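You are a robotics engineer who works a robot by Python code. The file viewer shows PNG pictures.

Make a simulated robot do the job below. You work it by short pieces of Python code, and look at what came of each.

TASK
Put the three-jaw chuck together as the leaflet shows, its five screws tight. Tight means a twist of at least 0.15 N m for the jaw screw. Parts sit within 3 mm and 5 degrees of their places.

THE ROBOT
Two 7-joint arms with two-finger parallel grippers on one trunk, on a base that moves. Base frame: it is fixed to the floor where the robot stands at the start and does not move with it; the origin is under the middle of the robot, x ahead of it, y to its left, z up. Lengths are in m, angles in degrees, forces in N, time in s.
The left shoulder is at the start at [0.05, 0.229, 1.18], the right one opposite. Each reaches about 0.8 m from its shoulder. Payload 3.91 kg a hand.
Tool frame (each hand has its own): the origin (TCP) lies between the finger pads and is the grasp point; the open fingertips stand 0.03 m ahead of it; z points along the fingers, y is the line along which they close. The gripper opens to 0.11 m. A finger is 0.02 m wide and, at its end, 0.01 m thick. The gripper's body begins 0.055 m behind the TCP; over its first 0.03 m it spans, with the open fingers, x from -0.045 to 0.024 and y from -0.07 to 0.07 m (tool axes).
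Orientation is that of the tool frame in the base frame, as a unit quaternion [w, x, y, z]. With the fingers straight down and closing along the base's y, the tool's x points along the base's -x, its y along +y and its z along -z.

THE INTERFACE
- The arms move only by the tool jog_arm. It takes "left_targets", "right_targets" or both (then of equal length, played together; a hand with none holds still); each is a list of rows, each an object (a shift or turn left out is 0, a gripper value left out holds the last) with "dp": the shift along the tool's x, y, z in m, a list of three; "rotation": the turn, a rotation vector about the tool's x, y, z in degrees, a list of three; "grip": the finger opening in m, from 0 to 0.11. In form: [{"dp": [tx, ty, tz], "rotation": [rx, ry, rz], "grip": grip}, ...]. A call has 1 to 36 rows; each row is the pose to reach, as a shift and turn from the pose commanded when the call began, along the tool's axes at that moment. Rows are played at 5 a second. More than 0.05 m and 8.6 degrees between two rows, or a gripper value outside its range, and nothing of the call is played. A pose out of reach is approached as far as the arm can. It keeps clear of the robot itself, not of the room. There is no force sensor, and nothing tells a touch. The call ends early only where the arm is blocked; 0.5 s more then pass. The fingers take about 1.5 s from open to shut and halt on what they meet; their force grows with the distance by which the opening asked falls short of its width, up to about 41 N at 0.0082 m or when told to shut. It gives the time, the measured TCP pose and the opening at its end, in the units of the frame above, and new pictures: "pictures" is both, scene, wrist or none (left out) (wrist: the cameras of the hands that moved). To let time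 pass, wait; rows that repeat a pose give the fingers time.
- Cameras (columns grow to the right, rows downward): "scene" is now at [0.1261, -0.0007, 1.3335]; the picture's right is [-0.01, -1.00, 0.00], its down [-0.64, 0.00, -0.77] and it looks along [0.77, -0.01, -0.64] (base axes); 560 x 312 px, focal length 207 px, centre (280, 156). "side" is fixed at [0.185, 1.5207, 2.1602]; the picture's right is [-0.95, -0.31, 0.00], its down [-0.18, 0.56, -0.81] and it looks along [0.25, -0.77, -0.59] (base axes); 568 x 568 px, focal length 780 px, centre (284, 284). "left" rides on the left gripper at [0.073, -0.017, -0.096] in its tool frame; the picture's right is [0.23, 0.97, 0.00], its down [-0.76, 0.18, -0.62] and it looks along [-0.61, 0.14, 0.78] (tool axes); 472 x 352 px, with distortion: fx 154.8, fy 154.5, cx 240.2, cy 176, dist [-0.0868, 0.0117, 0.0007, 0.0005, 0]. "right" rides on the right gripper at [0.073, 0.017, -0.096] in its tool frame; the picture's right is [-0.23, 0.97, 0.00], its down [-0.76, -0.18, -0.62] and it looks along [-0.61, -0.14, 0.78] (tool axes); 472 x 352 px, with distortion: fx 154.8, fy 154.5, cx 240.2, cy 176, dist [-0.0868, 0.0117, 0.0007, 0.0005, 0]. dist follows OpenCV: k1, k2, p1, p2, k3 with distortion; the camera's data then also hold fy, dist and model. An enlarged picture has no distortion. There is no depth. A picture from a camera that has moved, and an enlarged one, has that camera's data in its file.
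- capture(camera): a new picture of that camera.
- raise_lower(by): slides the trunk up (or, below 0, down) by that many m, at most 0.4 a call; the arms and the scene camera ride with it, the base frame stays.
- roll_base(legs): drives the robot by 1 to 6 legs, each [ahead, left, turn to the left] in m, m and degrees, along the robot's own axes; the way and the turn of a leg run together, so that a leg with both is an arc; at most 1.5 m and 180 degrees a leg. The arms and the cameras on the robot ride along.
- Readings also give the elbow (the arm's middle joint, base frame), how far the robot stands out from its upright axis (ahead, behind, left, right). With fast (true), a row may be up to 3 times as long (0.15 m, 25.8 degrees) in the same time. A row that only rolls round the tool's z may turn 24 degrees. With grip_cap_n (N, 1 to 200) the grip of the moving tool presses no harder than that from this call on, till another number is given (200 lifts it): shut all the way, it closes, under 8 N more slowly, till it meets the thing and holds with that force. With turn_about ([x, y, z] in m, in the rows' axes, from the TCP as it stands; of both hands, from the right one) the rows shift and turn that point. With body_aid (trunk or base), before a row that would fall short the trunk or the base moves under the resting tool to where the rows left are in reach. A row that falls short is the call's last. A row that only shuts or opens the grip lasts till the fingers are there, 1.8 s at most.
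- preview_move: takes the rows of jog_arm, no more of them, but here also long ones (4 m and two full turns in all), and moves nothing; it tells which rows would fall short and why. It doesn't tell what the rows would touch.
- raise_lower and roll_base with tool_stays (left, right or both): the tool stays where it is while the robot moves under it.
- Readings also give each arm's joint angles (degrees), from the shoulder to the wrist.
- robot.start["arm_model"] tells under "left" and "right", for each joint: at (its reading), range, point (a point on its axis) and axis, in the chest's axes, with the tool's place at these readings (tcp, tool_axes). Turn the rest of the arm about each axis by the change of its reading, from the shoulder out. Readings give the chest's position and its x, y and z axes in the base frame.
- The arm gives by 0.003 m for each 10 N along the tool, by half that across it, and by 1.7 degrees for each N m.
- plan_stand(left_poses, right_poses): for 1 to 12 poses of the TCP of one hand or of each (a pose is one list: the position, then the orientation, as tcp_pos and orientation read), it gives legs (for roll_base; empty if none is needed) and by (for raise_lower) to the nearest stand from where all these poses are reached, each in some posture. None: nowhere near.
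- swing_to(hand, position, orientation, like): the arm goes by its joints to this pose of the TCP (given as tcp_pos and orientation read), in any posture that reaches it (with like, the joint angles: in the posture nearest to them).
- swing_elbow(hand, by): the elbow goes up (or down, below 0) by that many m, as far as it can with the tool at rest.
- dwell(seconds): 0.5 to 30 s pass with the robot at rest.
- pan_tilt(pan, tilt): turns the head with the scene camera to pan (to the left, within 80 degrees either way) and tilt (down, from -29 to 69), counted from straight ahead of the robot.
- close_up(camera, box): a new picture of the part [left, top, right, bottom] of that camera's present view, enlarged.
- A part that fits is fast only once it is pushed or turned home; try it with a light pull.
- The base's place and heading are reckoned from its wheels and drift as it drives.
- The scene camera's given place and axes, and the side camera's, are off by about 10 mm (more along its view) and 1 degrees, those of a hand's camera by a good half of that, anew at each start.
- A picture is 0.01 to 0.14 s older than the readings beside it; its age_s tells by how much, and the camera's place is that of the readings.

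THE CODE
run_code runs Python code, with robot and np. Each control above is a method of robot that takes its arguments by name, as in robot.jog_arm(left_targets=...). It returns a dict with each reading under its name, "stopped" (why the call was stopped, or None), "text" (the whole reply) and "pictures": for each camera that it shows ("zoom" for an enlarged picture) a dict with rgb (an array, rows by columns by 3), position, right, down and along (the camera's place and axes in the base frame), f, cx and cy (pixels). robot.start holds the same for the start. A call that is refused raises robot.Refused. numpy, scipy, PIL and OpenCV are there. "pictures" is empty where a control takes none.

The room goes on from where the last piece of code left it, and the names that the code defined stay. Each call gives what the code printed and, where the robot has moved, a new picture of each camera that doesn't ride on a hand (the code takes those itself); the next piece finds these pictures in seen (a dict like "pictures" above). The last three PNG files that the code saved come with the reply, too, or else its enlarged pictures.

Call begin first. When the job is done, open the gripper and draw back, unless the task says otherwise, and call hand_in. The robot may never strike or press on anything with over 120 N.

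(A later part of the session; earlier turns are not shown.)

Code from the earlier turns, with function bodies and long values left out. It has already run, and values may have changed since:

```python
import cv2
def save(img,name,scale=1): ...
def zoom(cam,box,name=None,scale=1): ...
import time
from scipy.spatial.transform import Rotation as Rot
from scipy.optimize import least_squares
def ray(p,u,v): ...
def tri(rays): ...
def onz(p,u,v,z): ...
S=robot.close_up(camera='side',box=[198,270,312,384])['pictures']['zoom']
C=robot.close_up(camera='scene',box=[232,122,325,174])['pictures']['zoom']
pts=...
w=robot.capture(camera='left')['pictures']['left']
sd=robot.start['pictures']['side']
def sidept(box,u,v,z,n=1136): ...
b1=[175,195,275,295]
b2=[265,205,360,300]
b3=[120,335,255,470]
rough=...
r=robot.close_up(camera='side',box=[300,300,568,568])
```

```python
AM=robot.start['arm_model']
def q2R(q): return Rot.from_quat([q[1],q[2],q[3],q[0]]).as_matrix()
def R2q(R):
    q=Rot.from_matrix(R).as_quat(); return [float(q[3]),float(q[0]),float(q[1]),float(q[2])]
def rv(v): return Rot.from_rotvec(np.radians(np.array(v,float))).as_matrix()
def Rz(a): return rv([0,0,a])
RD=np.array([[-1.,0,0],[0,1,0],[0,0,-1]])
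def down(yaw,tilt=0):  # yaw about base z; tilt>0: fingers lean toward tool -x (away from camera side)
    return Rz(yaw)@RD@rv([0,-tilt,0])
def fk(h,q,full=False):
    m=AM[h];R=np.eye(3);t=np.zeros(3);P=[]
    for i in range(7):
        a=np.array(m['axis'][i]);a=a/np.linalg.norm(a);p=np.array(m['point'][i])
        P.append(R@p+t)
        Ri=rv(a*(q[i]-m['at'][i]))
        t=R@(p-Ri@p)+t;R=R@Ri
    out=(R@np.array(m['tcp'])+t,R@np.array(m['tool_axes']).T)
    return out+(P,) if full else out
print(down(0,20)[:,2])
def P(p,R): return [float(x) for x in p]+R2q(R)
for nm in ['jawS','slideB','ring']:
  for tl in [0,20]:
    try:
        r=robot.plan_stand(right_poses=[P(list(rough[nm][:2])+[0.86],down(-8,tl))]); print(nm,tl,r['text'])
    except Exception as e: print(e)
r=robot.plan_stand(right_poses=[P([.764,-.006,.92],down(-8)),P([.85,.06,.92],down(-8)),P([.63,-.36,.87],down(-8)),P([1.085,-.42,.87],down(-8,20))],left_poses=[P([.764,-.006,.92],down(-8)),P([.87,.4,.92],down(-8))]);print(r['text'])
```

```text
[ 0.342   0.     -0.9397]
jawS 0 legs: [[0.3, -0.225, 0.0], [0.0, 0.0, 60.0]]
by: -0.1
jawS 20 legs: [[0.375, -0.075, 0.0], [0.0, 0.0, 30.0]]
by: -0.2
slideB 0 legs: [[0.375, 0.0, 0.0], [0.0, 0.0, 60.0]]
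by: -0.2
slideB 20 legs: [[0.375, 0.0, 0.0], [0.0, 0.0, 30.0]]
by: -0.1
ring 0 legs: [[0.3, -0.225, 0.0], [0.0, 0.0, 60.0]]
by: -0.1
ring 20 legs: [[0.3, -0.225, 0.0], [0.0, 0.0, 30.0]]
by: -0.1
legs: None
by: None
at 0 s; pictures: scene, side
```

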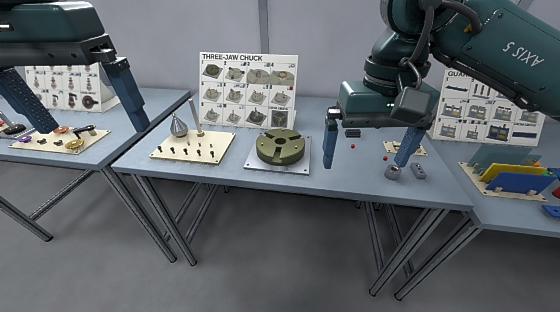

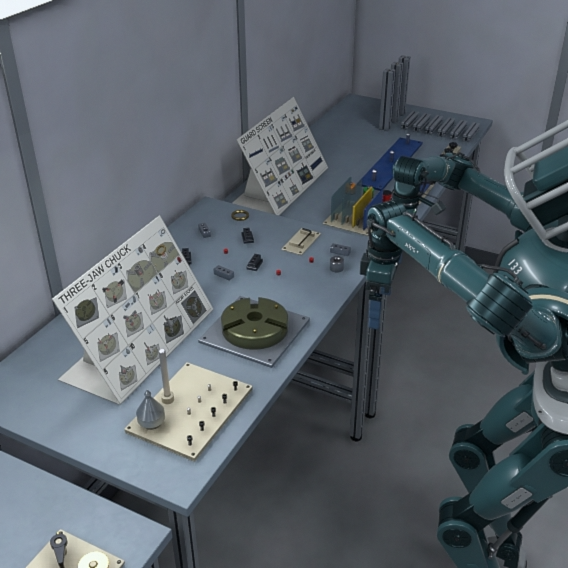

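```python
r=robot.roll_base(legs=[[0.25,-0.05,0]])
print(r['text'])
zoom('side',[300,150,568,418],'a.png',2);
```

```text
time: 2.1
left_tcp_pos: [0.625, 0.1855, 1.2144]
left_orientation: [0.0, 0.001, 1.0, 0.0]
left_grip_width: 0.1099
left_joint angles: [-22.0, 135.5, 45.9, 106.8, 133.8, -90.2, 44.0]
left_elbow: [0.3974, 0.3848, 1.3877]
right_tcp_pos: [0.6419, -0.1918, 1.1273]
right_orientation: [-0.001, 0.0, 1.0, 0.0]
right_grip_width: 0.1099
right_joint angles: [92.7, 37.2, -66.8, 110.6, -78.6, 112.3, -103.9]
right_elbow: [0.5574, -0.4557, 1.2006]
trunk travel left (down, up): [-0.4, 0.103]
robot x, y, heading: [0.2479, -0.0556, 0.2]
stands out: [0.438, 0.295, 0.51, 0.469]
chest position: [0.249, -0.0538, 1.1795]
chest axes: [[1.0, -0.0007, -0.0005], [0.0007, 1.0, 0.0002], [0.0005, -0.0002, 1.0]]
head pan, tilt: [-0.4, 39.7]
at 2 s; pictures: scene, side, a.png
```

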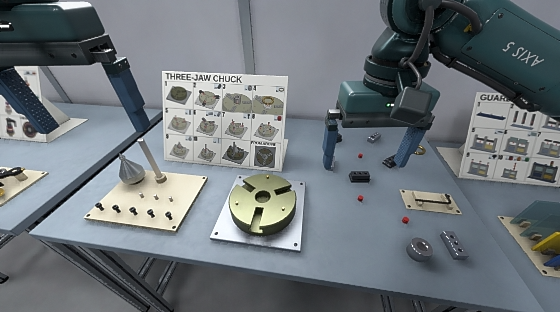

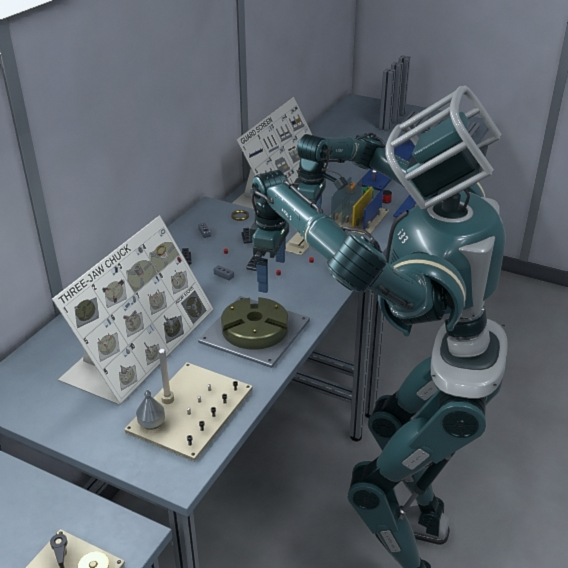

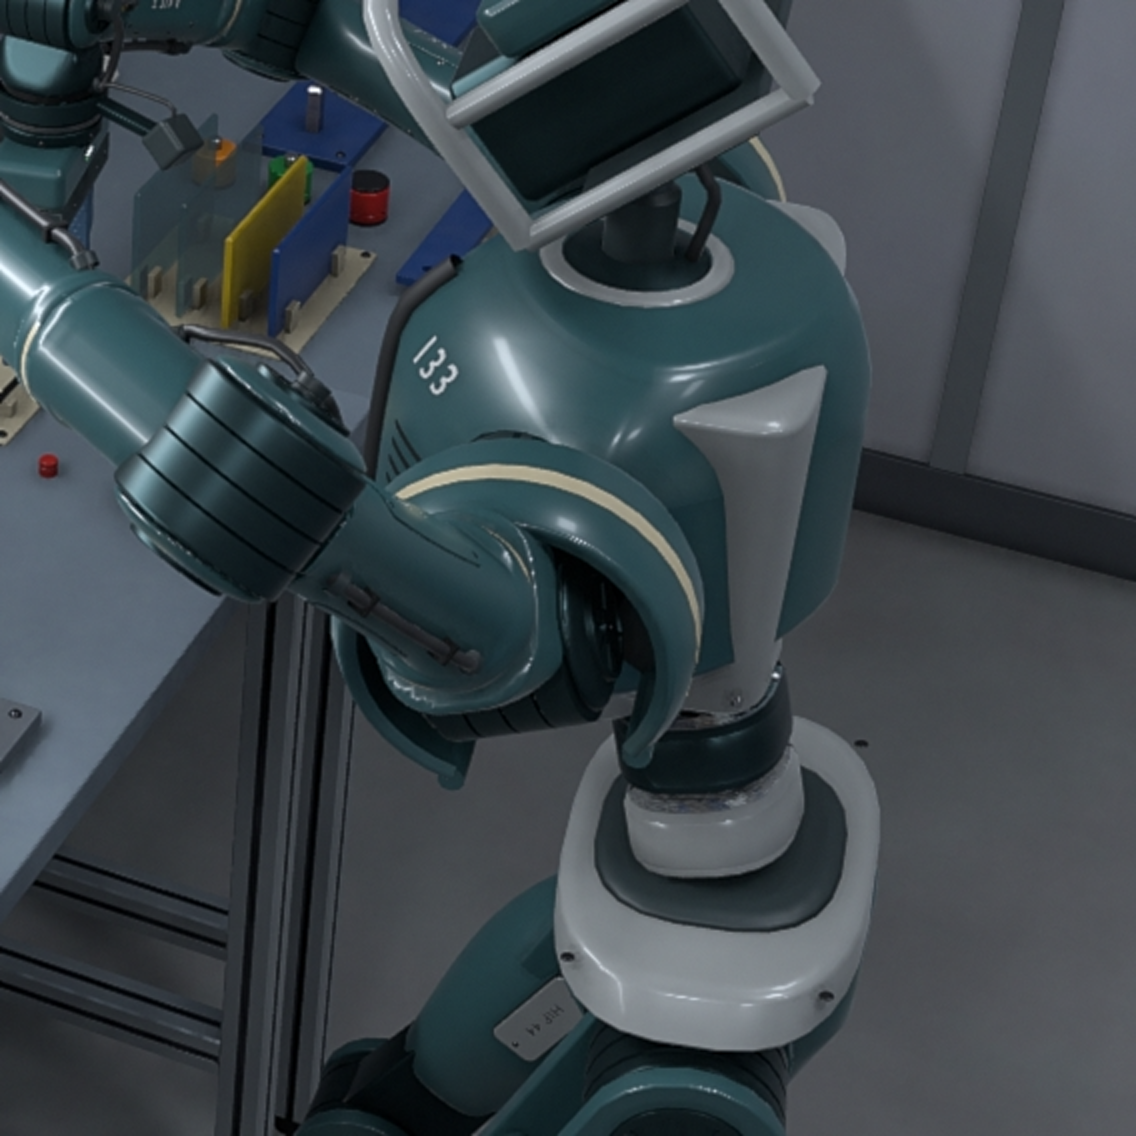

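```python
ST={}
cmd={}
def upd(r):
    for k,v in r.items():
        if k not in('pictures','text'): ST[k]=v
    return r
def meas(h): return np.array(ST[h+'_tcp_pos'],float),q2R(ST[h+'_orientation'])
def resync(hs=('left','right')):
    for h in hs: cmd[h]=meas(h)
def rvec(R): return np.degrees(Rot.from_matrix(R).as_rotvec())
def mkrows(h,poses,grips=None):
    p0,R0=cmd[h];rows=[]
    for i,(p,R) in enumerate(poses):
        d={'dp':[float(x) for x in R0.T@(p-p0)],'rotation':[float(x) for x in rvec(R0.T@R)]}
        if grips is not None and grips[i] is not None: d['grip']=float(grips[i])
        rows.append(d)
    return rows
def interp(a,b,v=0.03,w=7.0,nmin=1):
    (p0,R0),(p1,R1)=a,b
    d=rvec(R0.T@R1);n=int(max(nmin,np.ceil(np.linalg.norm(p1-p0)/v-1e-9),np.ceil(np.linalg.norm(d)/w-1e-9)))
    return [(p0+(p1-p0)*k/n,R0@rv(d*k/n)) for k in range(1,n+1)]
class Halt(Exception): pass
def play(h,poses,grips=None,check=True,**kw):
    i=0
    while i<len(poses):
        n=min(36,len(poses)-i)
        # keep total turn of one call below 170 deg
        acc=0;Rp=cmd[h][1]
        for j in range(n):
            acc+=np.linalg.norm(rvec(Rp.T@poses[i+j][1]));Rp=poses[i+j][1]
            if acc>170: n=j;break
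        r=upd(robot.jog_arm(**{h+'_targets':mkrows(h,poses[i:i+n],None if grips is None else grips[i:i+n])},**kw))
        cmd[h]=poses[i+n-1]
        if r['stopped'] or 'short' in r['text']:
            print('STOP:',r['stopped'],'|',r['text'].split('time:')[0],[l for l in r['text'].split('\n') if 'short' in l]); resync([h])
            if check: raise Halt(r['text'])
            return r
        i+=n
    return r
def err(h):
    p,R=meas(h);return (p-cmd[h][0])*1000,rvec(R@cmd[h][1].T)
def goto(h,p=None,R=None,grip=None,v=0.03,w=7.0,nmin=1,hold=0,**kw):
    p=cmd[h][0] if p is None else np.array(p,float);R=cmd[h][1] if R is None else R
    ps=interp(cmd[h],(p,R),v,w,nmin)+[(p,R)]*hold
    return play(h,ps,[grip]*len(ps),**kw)
def shift(h,d,**kw): return goto(h,cmd[h][0]+np.array(d,float),**kw)
def grip(h,g,n=1,**kw):
    play(h,[cmd[h]]*n,[g]*n,**kw);return ST[h+'_grip_width']
def prev(h,wps):
    r=robot.preview_move(**{h+'_targets':mkrows(h,wps)});return r['text']
def stat(h): print(h,'p',meas(h)[0],'err',*[np.round(e,2) for e in err(h)],'g',ST[h+'_grip_width'],'q',ST[h+'_joint angles'],'el',ST[h+'_elbow'],'t',ST['time'])
r=upd(robot.roll_base(legs=[[0.10,-0.045,0],[0,0,15],[0.055,-0.015,0]]))
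print(r['text']);resync()
print(repr(r['right_tcp_pos']),r['right_orientation'])
```

```text
time: 7.4
left_tcp_pos: [0.6914, 0.2315, 1.2142]
left_orientation: [0.001, -0.135, 0.991, 0.0]
left_grip_width: 0.1099
left_joint angles: [-22.0, 135.5, 45.9, 106.8, 133.8, -90.2, 44.0]
left_elbow: [0.4197, 0.361, 1.389]
right_tcp_pos: [0.8079, -0.1276, 1.1279]
right_orientation: [0.001, -0.133, 0.991, 0.0]
right_grip_width: 0.1099
right_joint angles: [92.7, 37.2, -66.8, 110.6, -78.6, 112.3, -103.9]
right_elbow: [0.7955, -0.3994, 1.199]
trunk travel left (down, up): [-0.4, 0.103]
robot x, y, heading: [0.3903, -0.0991, 15.1]
stands out: [0.438, 0.295, 0.51, 0.469]
chest position: [0.3913, -0.0958, 1.1795]
chest axes: [[0.9643, 0.2647, 0.0], [-0.2647, 0.9643, 0.0], [0.0, 0.0, 1.0]]
head pan, tilt: [-0.4, 39.7]
stopped in leg 3: the robot was blocked (the scanner: something stands in the base's way); the commanded pose is now the measured one
[0.8079, -0.1276, 1.1279] [0.001, -0.133, 0.991, 0.0]
at 7 s; pictures: scene, side
```

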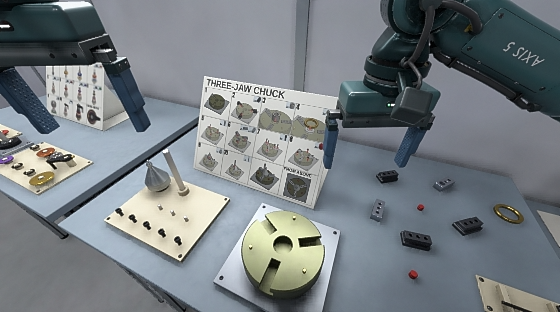

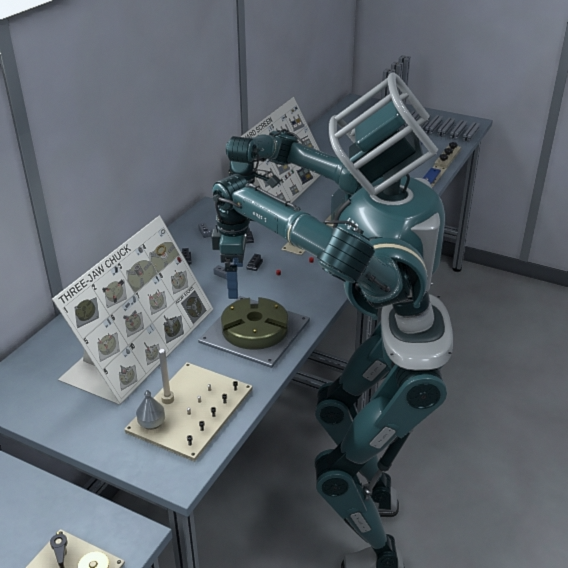

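```python
goto('right',[0.80,-0.03,1.02],down(15));stat('right')
w=robot.capture(camera='right')['pictures']['right'];save(w['rgb'],'a.png',2)
print({k:v for k,v in w.items() if k!='rgb'})
t0=time.time()
z=zoom('right',[180,20,340,140],'b.png',2)
print(time.time()-t0,z['rgb'].shape,{k:v for k,v in z.items() if k!='rgb'})
z=zoom('right',[230,50,309,109],'c.png',2)
print(time.time()-t0,z['rgb'].shape,{k:v for k,v in z.items() if k!='rgb'})
```

```text
right p [ 0.7954 -0.0287  1.0192] err [-4.6  1.3 -0.8] [-0.   -0.    0.29] g 0.1099 q [91.8, 23.4, -86.9, 104.2, -87.4, 93.4, -99.0] el [0.8101, -0.3269, 1.1891] t 8.8
{'position': array([ 0.7214, -0.0303,  1.1164]), 'right': array([-0.0366,  0.9993, -0.0018]), 'down': array([0.7819, 0.0298, 0.6227]), 'along': array([ 0.6224,  0.0214, -0.7824]), 'f': 154.8, 'cx': 240.2, 'cy': 176.0, 'fy': 154.5, 'dist': array([-0.0868,  0.0117,  0.0007,  0.0005,  0.    ]), 'model': 'radial', 'age_s': 0.037}
1.0280389785766602 (351, 472, 3) {'position': array([ 0.7214, -0.0303,  1.1164]), 'right': array([-0.0366,  0.9993, -0.0018]), 'down': array([0.7819, 0.0298, 0.6227]), 'along': array([ 0.6224,  0.0214, -0.7824]), 'f': 382.6, 'cx': 178.8, 'cy': 440.5, 'age_s': 0.037}
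2.1176514625549316 (351, 472, 3) {'position': array([ 0.7214, -0.0303,  1.1164]), 'right': array([-0.0366,  0.9993, -0.0018]), 'down': array([0.7819, 0.0298, 0.6227]), 'along': array([ 0.6224,  0.0214, -0.7824]), 'f': 793.0, 'cx': 73.2, 'cy': 701.0, 'age_s': 0.037}
at 9 s; pictures: scene, side, a.png, b.png, c.png
```

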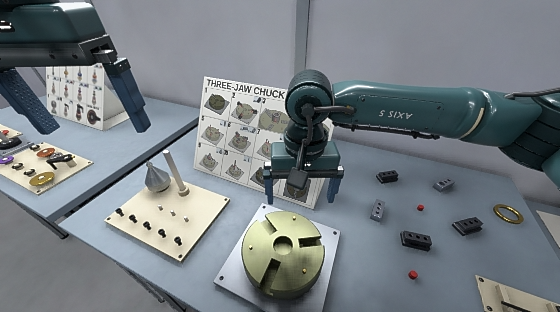

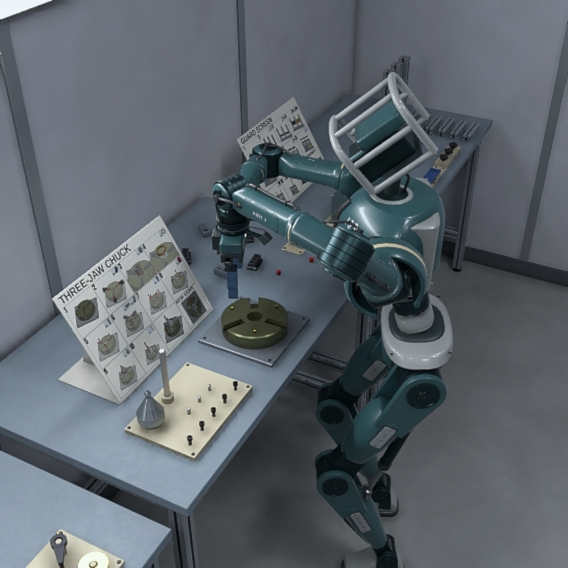

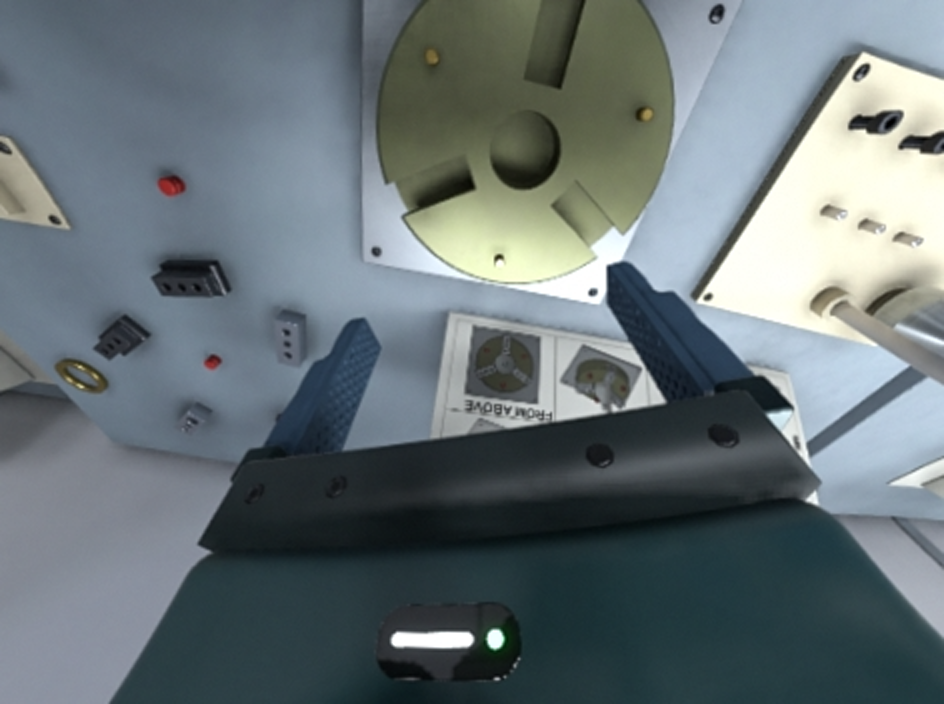

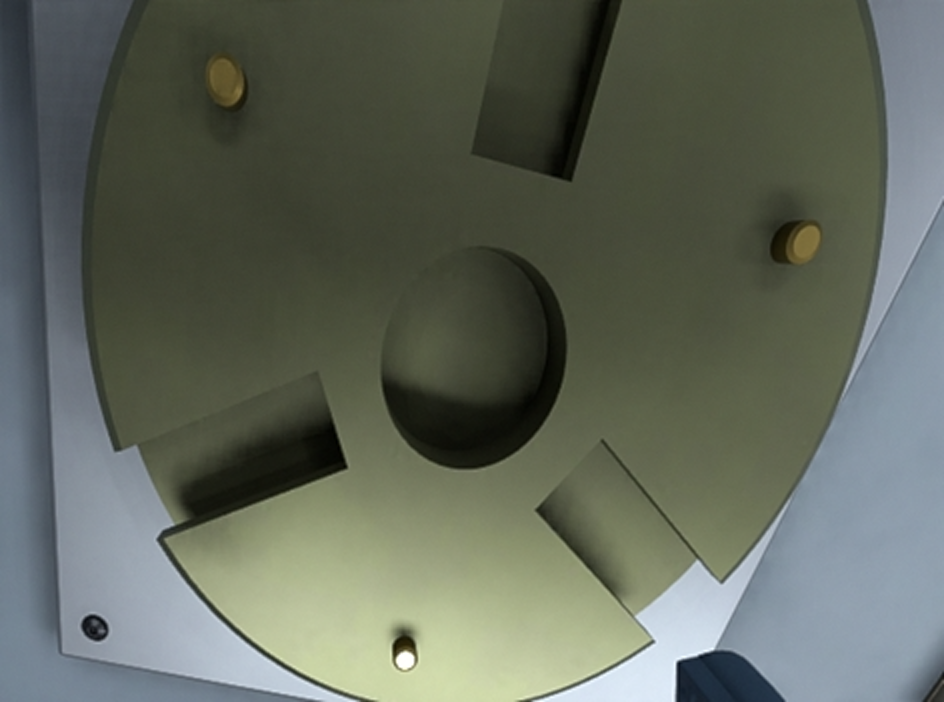

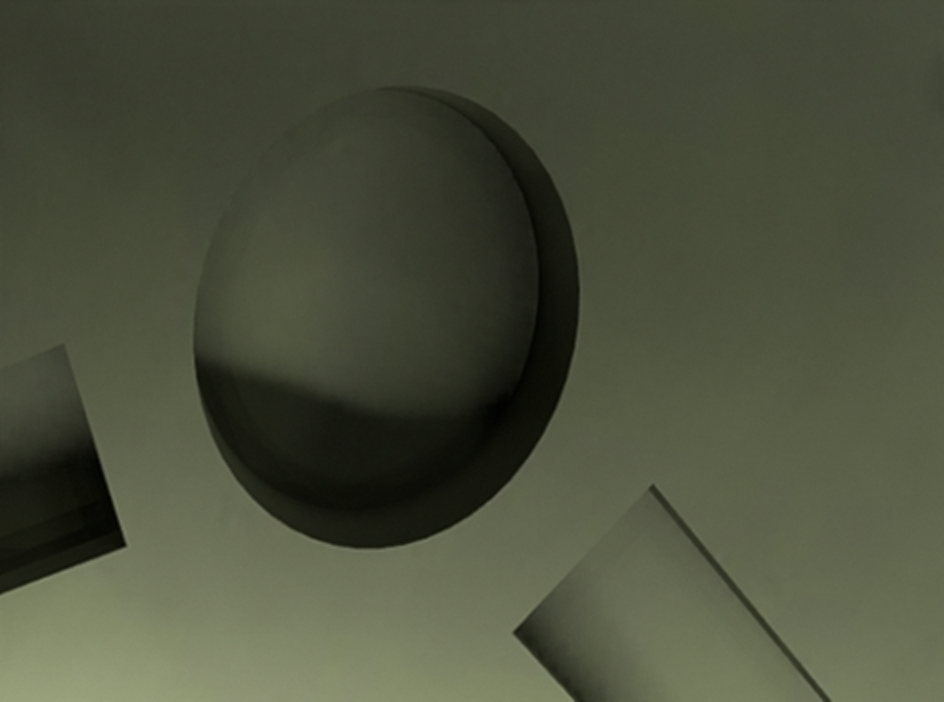

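```python
from scipy.ndimage import map_coordinates, gaussian_filter
SZ={'scene':(560,312),'side':(568,568),'left':(472,352),'right':(472,352)}
CAL={c:np.zeros(6) for c in SZ}   # rot(deg), trans(mm) in camera frame
def given(p):
    R=np.array([p['right'],p['down'],p['along']]).T;U,_,V=np.linalg.svd(R);return np.array(p['position'],float),U@V
def app(T,d): return T[0]+T[1]@np.array(d[3:])/1000,T[1]@rv(d[:3])
def campose(p):
    if 'T' in p: return p['T']
    return app(given(p),CAL[p['cam']])
def proj(p,X,T=None):
    t,R=campose(p) if T is None else T
    Y=(np.atleast_2d(X)-t)@R;x=Y[:,0]/Y[:,2];y=Y[:,1]/Y[:,2]
    if p.get('dist') is not None:
        k1,k2,p1,p2,k3=p['dist'];r2=x*x+y*y;s=1+k1*r2+k2*r2*r2
        x,y=x*s+2*p1*x*y+p2*(r2+2*x*x),y*s+p1*(r2+2*y*y)+2*p2*x*y
    return np.stack([p['f']*x+p['cx'],p.get('fy',p['f'])*y+p['cy']],1)
def ray(p,u,v):
    t,R=campose(p);d=R@np.array([(u-p['cx'])/p['f'],(v-p['cy'])/p['f'],1]);return t,d/np.linalg.norm(d)
def cap(cam):
    p=robot.capture(camera=cam)['pictures'][cam];p['cam']=cam;return p
def boxpts(c,r,rz=None):
    rz=r if rz is None else rz
    a=np.linspace(0,2*np.pi,16,endpoint=False)
    return np.array([[c[0]+r*np.cos(t),c[1]+r*np.sin(t),c[2]+s*rz] for t in a for s in(-1,1)])
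def snap(cam,X=None,zm=6,box=None,maxt=9):
    W,H=SZ[cam]
    if box is None:
        uv=proj(cap(cam),X);box=[uv[:,0].min(),uv[:,1].min(),uv[:,0].max(),uv[:,1].max()]
    x0,y0,x1,y1=max(0,box[0]),max(0,box[1]),min(W,box[2]),min(H,box[3])
    while True:
        tw,th=W/zm,H/zm;ov=0.08
        nx=int(max(1,np.ceil((x1-x0-tw*ov)/(tw*(1-ov)))));ny=int(max(1,np.ceil((y1-y0-th*ov)/(th*(1-ov)))))
        if nx*ny<=maxt:break
        zm*=0.95
    xs=[np.clip((x0+x1-tw)/2,0,W-tw)] if nx==1 else np.linspace(x0,x1-tw,nx)
    ys=[np.clip((y0+y1-th)/2,0,H-th)] if ny==1 else np.linspace(y0,y1-th,ny)
    tiles=[robot.close_up(camera=cam,box=[float(x),float(y),float(x+tw),float(y+th)])['pictures']['zoom'] for y in ys for x in xs]
    out=dict(tiles[0]);out['cam']=cam;out['st']=dict(ST)
    if len(tiles)==1: return out
    f=max(t['f'] for t in tiles)
    ext=np.array([[-t['cx']/t['f'],-t['cy']/t['f'],(t['rgb'].shape[1]-t['cx'])/t['f'],(t['rgb'].shape[0]-t['cy'])/t['f']] for t in tiles])
    cx,cy=-ext[:,0].min()*f,-ext[:,1].min()*f;w,h=int(ext[:,2].max()*f+cx),int(ext[:,3].max()*f+cy)
    acc=np.zeros((h,w,3),np.float32);ws=np.zeros((h,w),np.float32)
    for t in tiles:
        s=f/t['f'];M=np.array([[s,0,cx-0.5-s*(t['cx']-0.5)],[0,s,cy-0.5-s*(t['cy']-0.5)]])
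        hh,ww=t['rgb'].shape[:2];yy,xx=np.mgrid[:hh,:ww]
        wt=np.clip(np.minimum(np.minimum(xx,ww-1-xx),np.minimum(yy,hh-1-yy))-2,0,60).astype(np.float32)
        im=cv2.warpAffine(t['rgb'].astype(np.float32),M,(w,h),flags=cv2.INTER_CUBIC,borderMode=cv2.BORDER_REPLICATE);wt=cv2.warpAffine(wt,M,(w,h))
        o=(wt>1)&(ws>1)
        if o.sum()>200: im*=np.clip((acc[o]/ws[o][:,None]).mean(0)/im[o].mean(0),0.6,1.6)
        acc+=im*wt[...,None];ws+=wt
    out.update(rgb=np.clip(acc/np.maximum(ws,1e-6)[...,None],0,255).astype(np.uint8),f=f,cx=cx,cy=cy,valid=ws>0.5)
    return out
for d in [[0,0,0],[0.03,0,0],[-0.03,0,0],[0,0.04,0],[0,-0.04,0],[0,0,0.03],[0,0,-0.03],[0,0,0]]:
    shift('right',d);print(d,err('right'),ST['chest position'])
upd(robot.dwell(seconds=1));print(err('right'))
upd(robot.dwell(seconds=1));print(err('right'))
```

```text
[0, 0, 0] (array([-4.3,  0.8, -0.9]), array([ 0.015 , -0.1136,  0.2877])) [0.3913, -0.097, 1.1816]
[0.03, 0, 0] (array([-5.2,  2.7, -1.3]), array([-0.    , -0.    ,  0.2877])) [0.391, -0.0969, 1.1816]
[-0.03, 0, 0] (array([-3.1,  1.7, -0.5]), array([-0.    , -0.    , -0.1816])) [0.3914, -0.097, 1.1816]
[0, 0.04, 0] (array([-1.3,  1. ,  0.2]), array([-0.0448,  0.3407, -0.0681])) [0.3913, -0.097, 1.1816]
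[0, -0.04, 0] (array([-2.3,  0.7,  0.2]), array([ 0.0837,  0.2421, -0.0681])) [0.3913, -0.0968, 1.1816]
[0, 0, 0.03] (array([ 0.6,  0.8, -0.2]), array([-0.0299,  0.2271, -0.0681])) [0.3914, -0.097, 1.1816]
[0, 0, -0.03] (array([-2.6, -0.9, -1.6]), array([-0.0299,  0.2271, -0.0681])) [0.3912, -0.0969, 1.1816]
[0, 0, 0] (array([-2.5, -0.9, -1.6]), array([-0.0299,  0.2271, -0.0681])) [0.3913, -0.097, 1.1816]
(array([-2.4, -0.9, -1.4]), array([-0.0299,  0.2271, -0.0681]))
(array([-2.4, -0.9, -1.4]), array([-0.0299,  0.2271, -0.0681]))
at 16 s; pictures: scene, side
```

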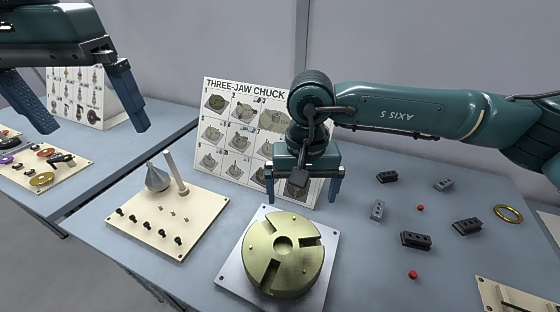

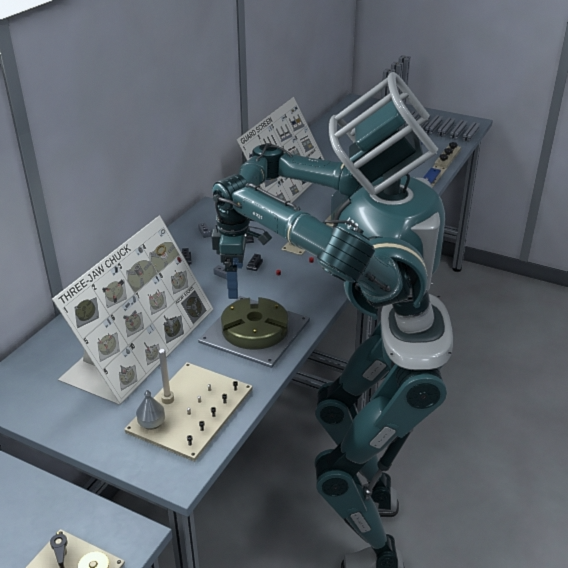

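```python
CH=np.array([0.764,-0.006,0.875])
def lookpose(X,d,yaw,tilt=0,roll=0,off=(-0.015,0)):
    R=down(yaw,tilt)@rv([roll,0,0]);return np.array(X)-R@np.array([off[0],off[1],d]),R
views=[]
def takeview(h,pose,X,zm=4,maxt=9):
    goto(h,*pose,hold=1)
    p=snap(h,X,zm,maxt=maxt);p['cmd']=cmd[h];p['h']=h;return p
specs=[(0.11,15,0,0),(0.13,15,20,0),(0.11,60,0,0),(0.13,15,0,-20),(0.13,-30,0,0),(0.11,-75,0,0)]
for s in specs:
    ps=lookpose(CH,*s)
    views.append(takeview('right',ps,boxpts(CH-[0,0,0.01],0.10,0.012)));stat('right')
def sheet(imgs,name,cols=3,w=500):
    ims=[cv2.resize(i,(w,int(w*i.shape[0]/i.shape[1])),interpolation=cv2.INTER_AREA if i.shape[1]>w else cv2.INTER_CUBIC) for i in imgs]
    rows=[]
    for k in range(0,len(ims),cols):
        r=ims[k:k+cols];hh=max(i.shape[0] for i in r)
        r=[np.pad(i,((0,hh-i.shape[0]),(0,0),(0,0))) for i in r]+[np.zeros((hh,w,3),np.uint8)]*(cols-len(r));rows.append(np.hstack(r))
    save(np.vstack(rows),name)
sheet([v['rgb'] for v in views],'a.png');print([v['rgb'].shape for v in views])
```

```text
right p [ 0.7461 -0.0097  0.9839] err [-3.41  0.18 -1.1 ] [-0.13  0.1  -0.07] g 0.1099 q [87.8, 18.7, -89.1, 109.4, -91.8, 90.9, -88.8] el [0.8087, -0.3028, 1.1694] t 17.2
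right p [ 0.7062 -0.0207  0.9916] err [-1.24  0.46 -0.43] [ 0.31 -0.06 -0.12] g 0.1099 q [93.0, 15.5, -94.7, 128.1, -108.6, 93.0, -66.7] el [0.8081, -0.2846, 1.1961] t 18.4
right p [ 0.7551 -0.017   0.9853] err [-1.4   1.99  0.3 ] [0.28 0.43 0.16] g 0.1099 q [91.1, 20.7, -92.4, 109.6, -89.4, 87.4, -135.9] el [0.8088, -0.3161, 1.1865] t 20.3
right p [ 0.7599 -0.0508  0.9978] err [-1.12  2.03  0.64] [-0.04  0.25  0.1 ] g 0.1099 q [84.7, 39.5, -85.4, 120.7, -89.6, 73.4, -99.0] el [0.7902, -0.4134, 1.1554] t 22.5
right p [0.7495 0.0031 1.005 ] err [-1.51  1.6   0.  ] [-0.22  0.06 -0.02] g 0.1099 q [93.4, 16.5, -91.2, 106.7, -86.7, 89.0, -44.5] el [0.8112, -0.2917, 1.1993] t 24.4
right p [0.7581 0.0096 0.9832] err [-2.02  1.11 -1.8 ] [-0.04  0.32  0.11] g 0.1099 q [91.5, 15.6, -93.1, 103.9, -88.9, 87.0, -1.6] el [0.8096, -0.2899, 1.1891] t 26.2
[(572, 615, 3), (496, 581, 3), (576, 615, 3), (555, 538, 3), (535, 562, 3), (581, 621, 3)]
at 26 s; pictures: scene, side, a.png
```

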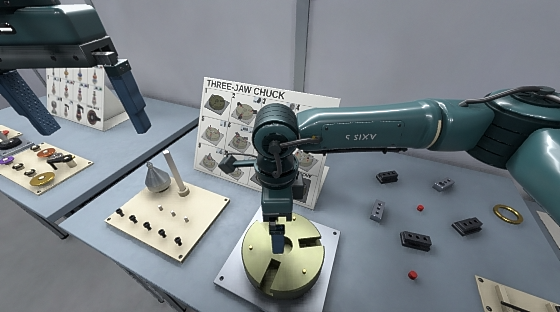

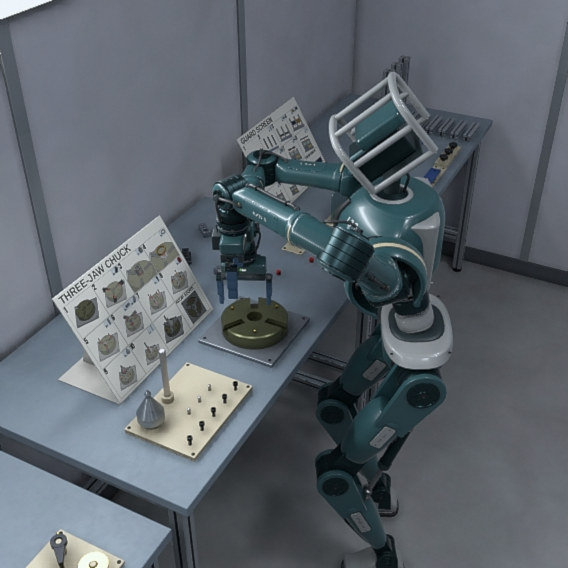

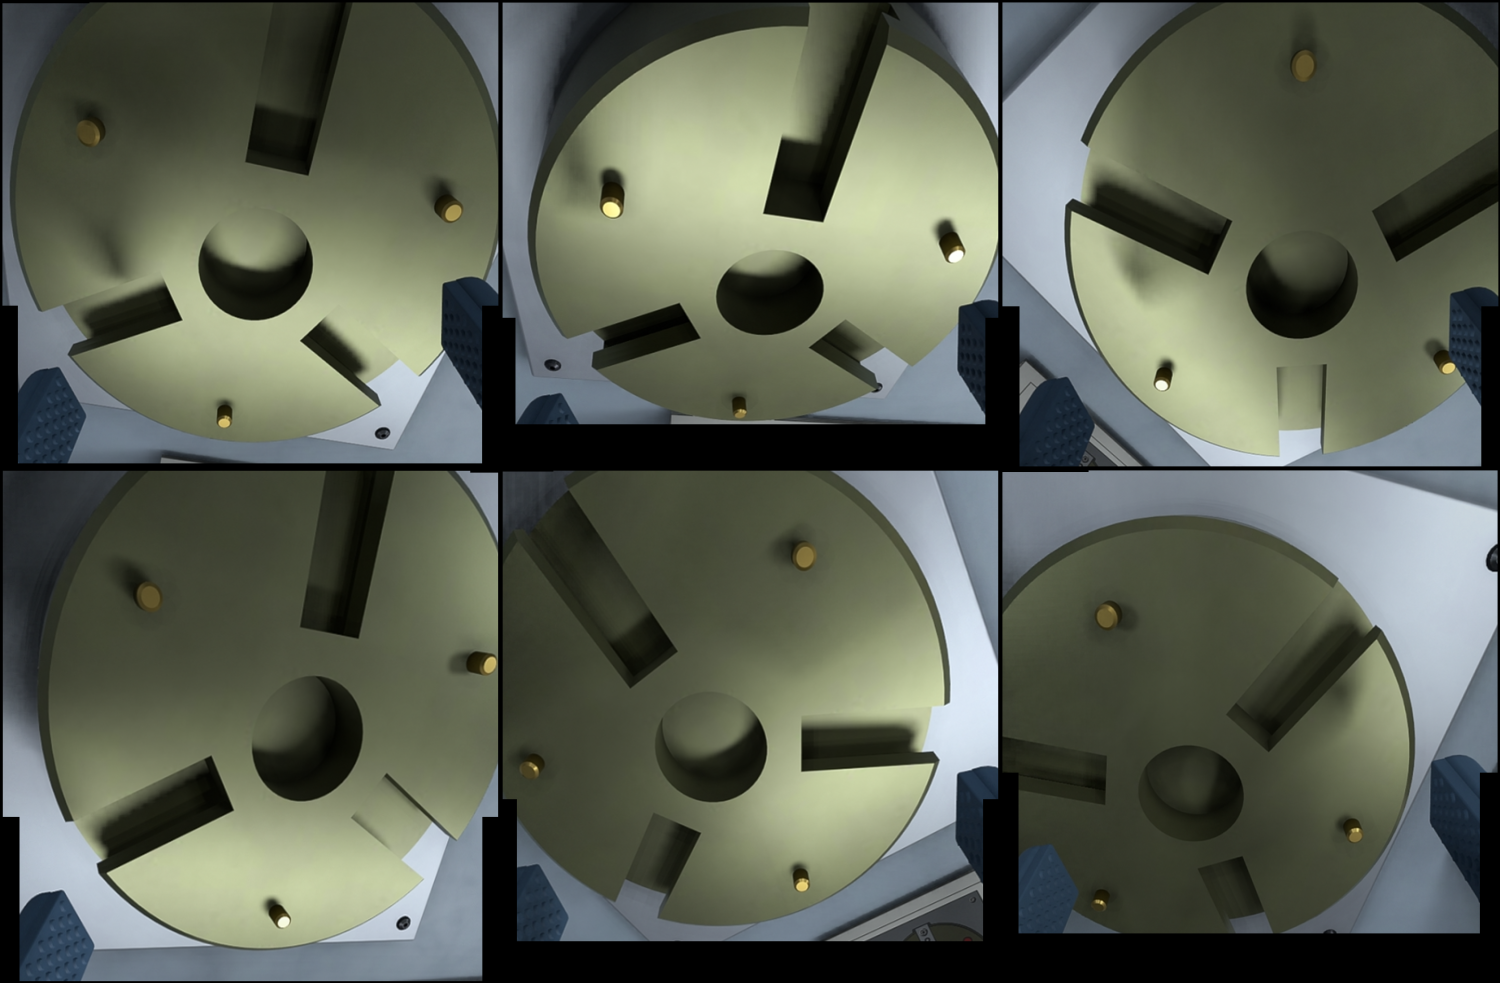

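```python
def sp(i,u,v,ox,oy): 
    s=views[i]['rgb'].shape[1]/500;return ray(views[i],(u-ox)*s,(v-oy)*s)
O=[(0,0),(500,0),(1000,0),(0,468),(500,468),(1000,468)]
cl={'s0a':{0:(246,162),1:(764,213),2:(1372,211),3:(301,627),4:(631,687),5:(1106,804)},
's0b':{0:(309,175),1:(823,221),2:(1396,261),3:(359,638),4:(677,651),5:(1106,756)},
's1a':{0:(182,320),1:(700,338),2:(1209,274),3:(233,810),4:(701,833)},
's1b':{0:(163,279),1:(680,303),2:(1231,220),3:(211,757),4:(656,814)},
's2a':{0:(301,340),1:(810,347),2:(1277,367),4:(801,771),5:(1269,751)},
's2b':{0:(326,315),1:(845,320),2:(1327,364),3:(387,774),4:(802,716),5:(1227,715)},
'c':{0:(255,264),1:(770,292),2:(1302,285),3:(307,738),4:(711,746),5:(1191,793)}}
for k,d in cl.items():
    x,e=tri([sp(i,*uv,*O[i]) for i,uv in d.items()]);print(k,x,np.round(np.array(e)*1000,1))
for uv in [(70,355),(379,404),(419,376),(41,310)]:
    o,d=sp(0,*uv,0,0);print(o+d*(0.875-o[2])/d[2])
```

```text
s0a [ 0.704  -0.0092  0.9013] [0.4 1.5 2.1 0.4 1.  2.5]
s0b [0.7071 0.0117 0.9018] [0.5 1.4 1.9 0.6 1.1 2.3]
s1a [ 0.7623 -0.0326  0.8997] [0.5 1.  1.8 0.6 1. ]
s1b [ 0.7434 -0.04    0.8995] [1.9 1.2 2.9 0.1 0.9]
s2a [0.7697 0.016  0.9009] [0.5 1.8 1.6 1.  2.7]
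s2b [0.7538 0.0283 0.9023] [4.7 2.5 2.8 1.  1.8 1.6]
c [ 0.7392 -0.0041  0.8988] [0.6 1.4 1.9 0.3 1.1 2.5]
[ 0.7953 -0.0916  0.875 ]
[0.8198 0.0653 0.875 ]
[0.8018 0.0818 0.875 ]
[ 0.7719 -0.1004  0.875 ]
at 26 s; pictures: none, as the robot has not moved
```

```python
def seg(a,b,step=0.002,trim=0.001):
    a=np.array(a,float);b=np.array(b,float);L=np.linalg.norm(b-a);t=(b-a)/L
    n=step if isinstance(step,int) else max(2,int(round(L/step)))
    s=np.linspace(trim,L-trim,n);return a+s[:,None]*t,np.tile(t,(n,1))
def arc(c,r,a0=0,a1=360,n=36):
    a=np.radians(np.linspace(a0,a1,n,endpoint=(a1-a0)<360));u=np.stack([np.cos(a),np.sin(a),0*a],1)
    return np.array(c,float)+r*u,np.stack([-np.sin(a),np.cos(a),0*a],1)
def cat(L): return np.vstack([l[0] for l in L]),np.vstack([l[1] for l in L])
def xf(E,t,R): return E[0]@R.T+t,E[1]@R.T
def chuck_edges(d,parts='bsr'):
    rb,ri,hw,rt=d[:4];L=[]
    if 'b' in parts: L.append(arc([0,0,0],rb,n=48))
    for k in range(3):
        R=Rz(180+120*k)
        if 's' in parts: L+=[xf(seg([ri,-hw,0],[ri,hw,0],10),0,R),xf(seg([ri,hw,0],[rt-0.003,hw,0],20),0,R),xf(seg([ri,-hw,0],[rt-0.003,-hw,0],20),0,R)]
        if 'r' in parts: L.append(xf(arc([0,0,0],rt,10,110,40),0,R))
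    return cat(L)
def prep(p,sig=1.0):
    if '_g' not in p:
        im=np.sqrt(p['rgb'].astype(np.float32)+8)
        p['_g']=cv2.GaussianBlur(im,(0,0),sig)
        v=p.get('valid',np.ones(im.shape[:2],bool)).astype(np.uint8)
        v[:2]=0;v[-2:]=0;v[:,:2]=0;v[:,-2:]=0
        p['_v']=cv2.erode(v,np.ones((5,5),np.uint8))
    return p['_g']
def match(p,E,r,T=None,thr=0.12,sign=0):
    g=prep(p);uv=proj(p,E[0],T);tt=proj(p,E[0]+1e-4*E[1],T)-uv;tt/=np.linalg.norm(tt,axis=1)[:,None]+1e-12;n=np.stack([-tt[:,1],tt[:,0]],1)
    s=np.arange(-r-1,r+1.01,0.5);prof=0
    for a in(-1.5,0,1.5):
        xy=uv[:,None,:]+s[None,:,None]*n[:,None,:]+a*tt[:,None,:]-0.5
        prof=prof+cv2.remap(g,xy[...,0].astype(np.float32),xy[...,1].astype(np.float32),cv2.INTER_CUBIC,borderMode=cv2.BORDER_REPLICATE)/3
    val=cv2.remap(p['_v'],xy[...,0].astype(np.float32),xy[...,1].astype(np.float32),cv2.INTER_NEAREST,borderValue=0).min(1)>0
    dg=prof[:,2:]-prof[:,:-2];G=np.linalg.norm(dg,axis=2)/np.sqrt(3);s=s[1:-1]
    if np.any(sign): G=G*(dg.sum(2)*np.reshape(sign,(-1,1))>=0)
    pk=np.zeros_like(G,bool);pk[:,1:-1]=(G[:,1:-1]>=G[:,2:])&(G[:,1:-1]>G[:,:-2])
    sc=np.sqrt(G)*pk*np.exp(-0.5*(s/(r*0.9))**2)*(G>thr);k=np.clip(sc.argmax(1),1,len(s)-2);i=np.arange(len(k))
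    a,b,c=G[i,k-1],G[i,k],G[i,k+1];off=s[k]+0.5*np.clip(0.5*(a-c)/(a-2*b+c-1e-9),-1,1)
    ok=val&(sc.max(1)>0)
    return np.where(ok)[0],(uv+off[:,None]*n)[ok],n[ok]
def eres(p,X,m,T=None): 
    if len(m[0])==0: return np.zeros(0)
    return ((proj(p,X[m[0]],T)-m[1])*m[2]).sum(1)
def overlay(p,Es,T=None,scale=1,cols=[(255,0,0),(0,255,255),(255,255,0),(255,0,255)],gam=1.0,rad=1):
    im=p['rgb']
    if gam!=1: im=(255*(im/255.)**gam).astype(np.uint8)
    im=cv2.resize(im,None,fx=scale,fy=scale,interpolation=cv2.INTER_CUBIC).copy()
    for j,E in enumerate(Es):
        X=E[0] if isinstance(E,tuple) else E
        for u,v in proj(p,X,T):
            if abs(u)<1e4 and abs(v)<1e4: cv2.circle(im,(int(round((u*scale-.5)*16)),int(round((v*scale-.5)*16))),int(rad*16),cols[j%len(cols)],-1,cv2.LINE_AA,4)
    return im
def fitcam(p,E,rs=(20,12,7,4,3,2),sig=None,T0=None):
    T0=campose(p) if T0 is None else T0;d=np.zeros(6)
    sig=np.array([1,1,1,5,5,5.]) if sig is None else np.array(sig,float)
    for r in rs:
        m=match(p,E,r,app(T0,d))
        s=least_squares(lambda x:np.r_[eres(p,E[0],m,app(T0,x))/max(r/4,.5),x/sig],d,loss='cauchy');d=s.x
    e=eres(p,E[0],m,app(T0,d));return app(T0,d),d,len(e),float(np.median(abs(e)))
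CD=np.array([0.0183,0.0345,0.0105,0.083]);CH=np.array([0.7395,-0.0041,0.901]);CPSI=-8.9
ims=[]
for v in views:
    v.pop('T',None)
    T,d,n,e=fitcam(v,xf(chuck_edges(CD,'bs'),CH,Rz(CPSI)));v['T']=T;print(d,n,e)
    ims.append(overlay(v,[xf(chuck_edges(CD),CH,Rz(CPSI))],gam=0.7))
sheet(ims,'a.png')
```

```text
[-1.5721 -1.5183 -1.0988  5.9642 -6.2825  1.6897] 133 0.2518832234135025
[-0.7345 -0.2909 -0.3687  0.1171 -3.2494  0.9689] 150 0.2747377029220433
[ 2.5173  0.7863 -0.0144 -2.8413  7.6102  7.0946] 136 0.22742971433413428
[ 1.4462 -1.607  -0.8476  6.3589  2.5418  4.9577] 137 0.2531314791162743
[-2.1751  0.9447  0.1472 -5.0712 -9.8045  0.8481] 144 0.2584681321494847
[ 0.8576 -2.2148 -1.3288  6.445  -1.2606  3.756 ] 128 0.31966680914962103
at 26 s; pictures: a.png
```

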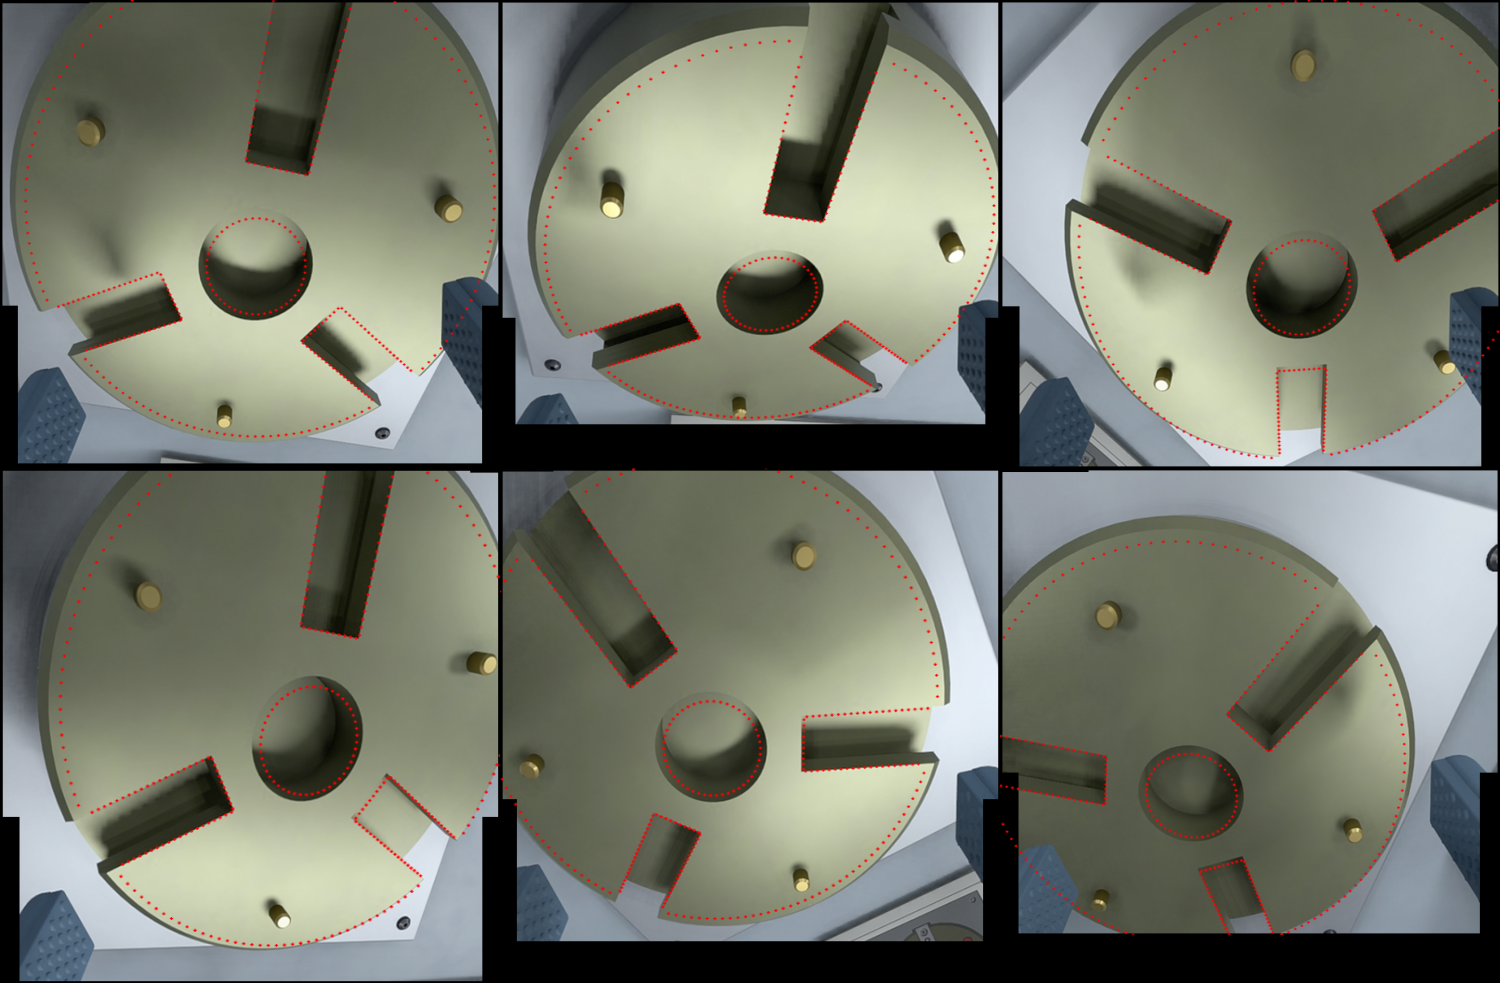

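```python
specs=[(0.08,-120,0,0),(0.16,-165,0,0),(0.10,-90,0,20),(0.10,-90,22,0),(0.19,-45,0,0),(0.075,0,0,0),(0.15,15,-12,0),(0.10,40,0,-25)]
for s in specs:
    ps=lookpose(CH,*s)
    views.append(takeview('right',ps,boxpts(CH-[0,0,0.01],0.10,0.012),zm=4.5));stat('right')
CD=np.array([0.0212,0.0345,0.0105,0.0865])
for v in views:
    v.pop('T',None)
    T,d,n,e=fitcam(v,xf(chuck_edges(CD),CH,Rz(CPSI)));v['T']=T;print(d,n,e)
sheet([overlay(v,[xf(chuck_edges(CD),CH,Rz(CPSI))],gam=0.7) for v in views[6:]],'a.png',4,380)
```

```text
right p [0.7451 0.009  0.9811] err [-1.9   0.11  0.1 ] [-0.11  0.2  -0.1 ] g 0.1099 q [92.2, 15.1, -94.4, 106.0, -88.8, 85.8, 46.2] el [0.8139, -0.2821, 1.1904] t 28.0
right p [0.7545 0.0002 1.0636] err [0.51 0.42 2.6 ] [ 0.36 -0.07 -0.07] g 0.1099 q [100.6, 17.2, -88.2, 105.3, -79.0, 91.8, 88.9] el [0.8074, -0.2957, 1.2393] t 29.8
right p [0.7713 0.0126 0.9947] err [-2.4   1.7  -0.27] [0.3  0.12 0.28] g 0.1099 q [84.3, 15.6, -84.4, 89.1, -75.2, 94.2, -0.5] el [0.8093, -0.2864, 1.1533] t 32.7
right p [0.7364 0.0475 0.9884] err [-3.1   0.23  0.3 ] [-0.02 -0.06 -0.32] g 0.1099 q [97.5, -6.0, -100.5, 82.2, -76.3, 101.6, 12.3] el [0.7799, -0.173, 1.2127] t 34.3
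right p [0.7277 0.0064 1.089 ] err [-1.19 -0.11 -2.  ] [-0.11  0.04 -0.18] g 0.1099 q [101.7, 14.4, -82.9, 105.8, -76.2, 96.4, -26.7] el [0.8039, -0.2822, 1.2395] t 36.5
right p [ 0.7228 -0.002   0.9758] err [-1.7  2.1 -0.2] [-0.23  0.11  0.23] g 0.1099 q [90.1, 16.1, -93.0, 111.5, -90.9, 87.3, -69.6] el [0.8134, -0.2876, 1.1808] t 38.2
right p [0.7541 0.004  1.0504] err [-1.35  3.83 -0.44] [0.08 0.17 0.24] g 0.1099 q [93.5, 15.5, -84.1, 97.0, -73.7, 97.8, -96.5] el [0.8114, -0.2862, 1.2014] t 39.2
right p [ 0.7528 -0.047   0.9924] err [-2.37 -0.88  0.77] [ 0.1   0.29 -0.05] g 0.1099 q [77.3, 37.6, -78.5, 114.5, -81.6, 78.0, -129.8] el [0.7882, -0.4063, 1.1285] t 40.8
[-1.4038  0.02   -0.241   0.5406 -5.7828  3.0672] 224 0.318060987262188
[-0.4966  0.3374 -0.0337 -2.3569 -1.836  -0.2792] 291 0.18514890141754656
[-0.262  -0.1207 -0.1759  0.1285 -0.4541  2.9742] 253 0.3782878640133195
[-0.144  -0.3068 -0.3224  1.4364 -2.2777  1.9994] 256 0.3340703369589663
[-1.5743 -0.1078 -0.3119 -0.7674 -7.9701  3.2328] 234 0.262039810693063
[-1.6753  0.8026 -0.0112 -4.5563 -9.1103  4.5186] 215 0.2552897839709013
[-0.6955  0.3551 -0.4339 -3.9944 -2.4457  0.485 ] 299 0.37362064642351733
[ -2.379    0.1549  -0.1655  -3.8941 -11.6193   4.857 ] 292 0.3184070469743724
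[-0.766  -0.087  -0.1682 -1.2388 -4.3608  0.5172] 299 0.309869432950181
[-0.4768  0.0903  0.0585 -3.0972 -1.7796 -0.8136] 293 0.3295792331140996
[ 0.5064  0.2696 -0.2616 -2.1884  2.4152  1.3681] 299 0.27543030085842984
[-0.6646  0.1662 -0.2993 -0.8211 -2.4432  0.3697] 293 0.24059852510410035
[-1.372  -0.3295 -0.4405  2.0129 -7.9902  3.1993] 284 0.2616639473735699
[-0.3463 -0.3428 -0.0515 -0.3787 -0.0285  3.2061] 303 0.3039843784843141
at 41 s; pictures: scene, side, a.png
```

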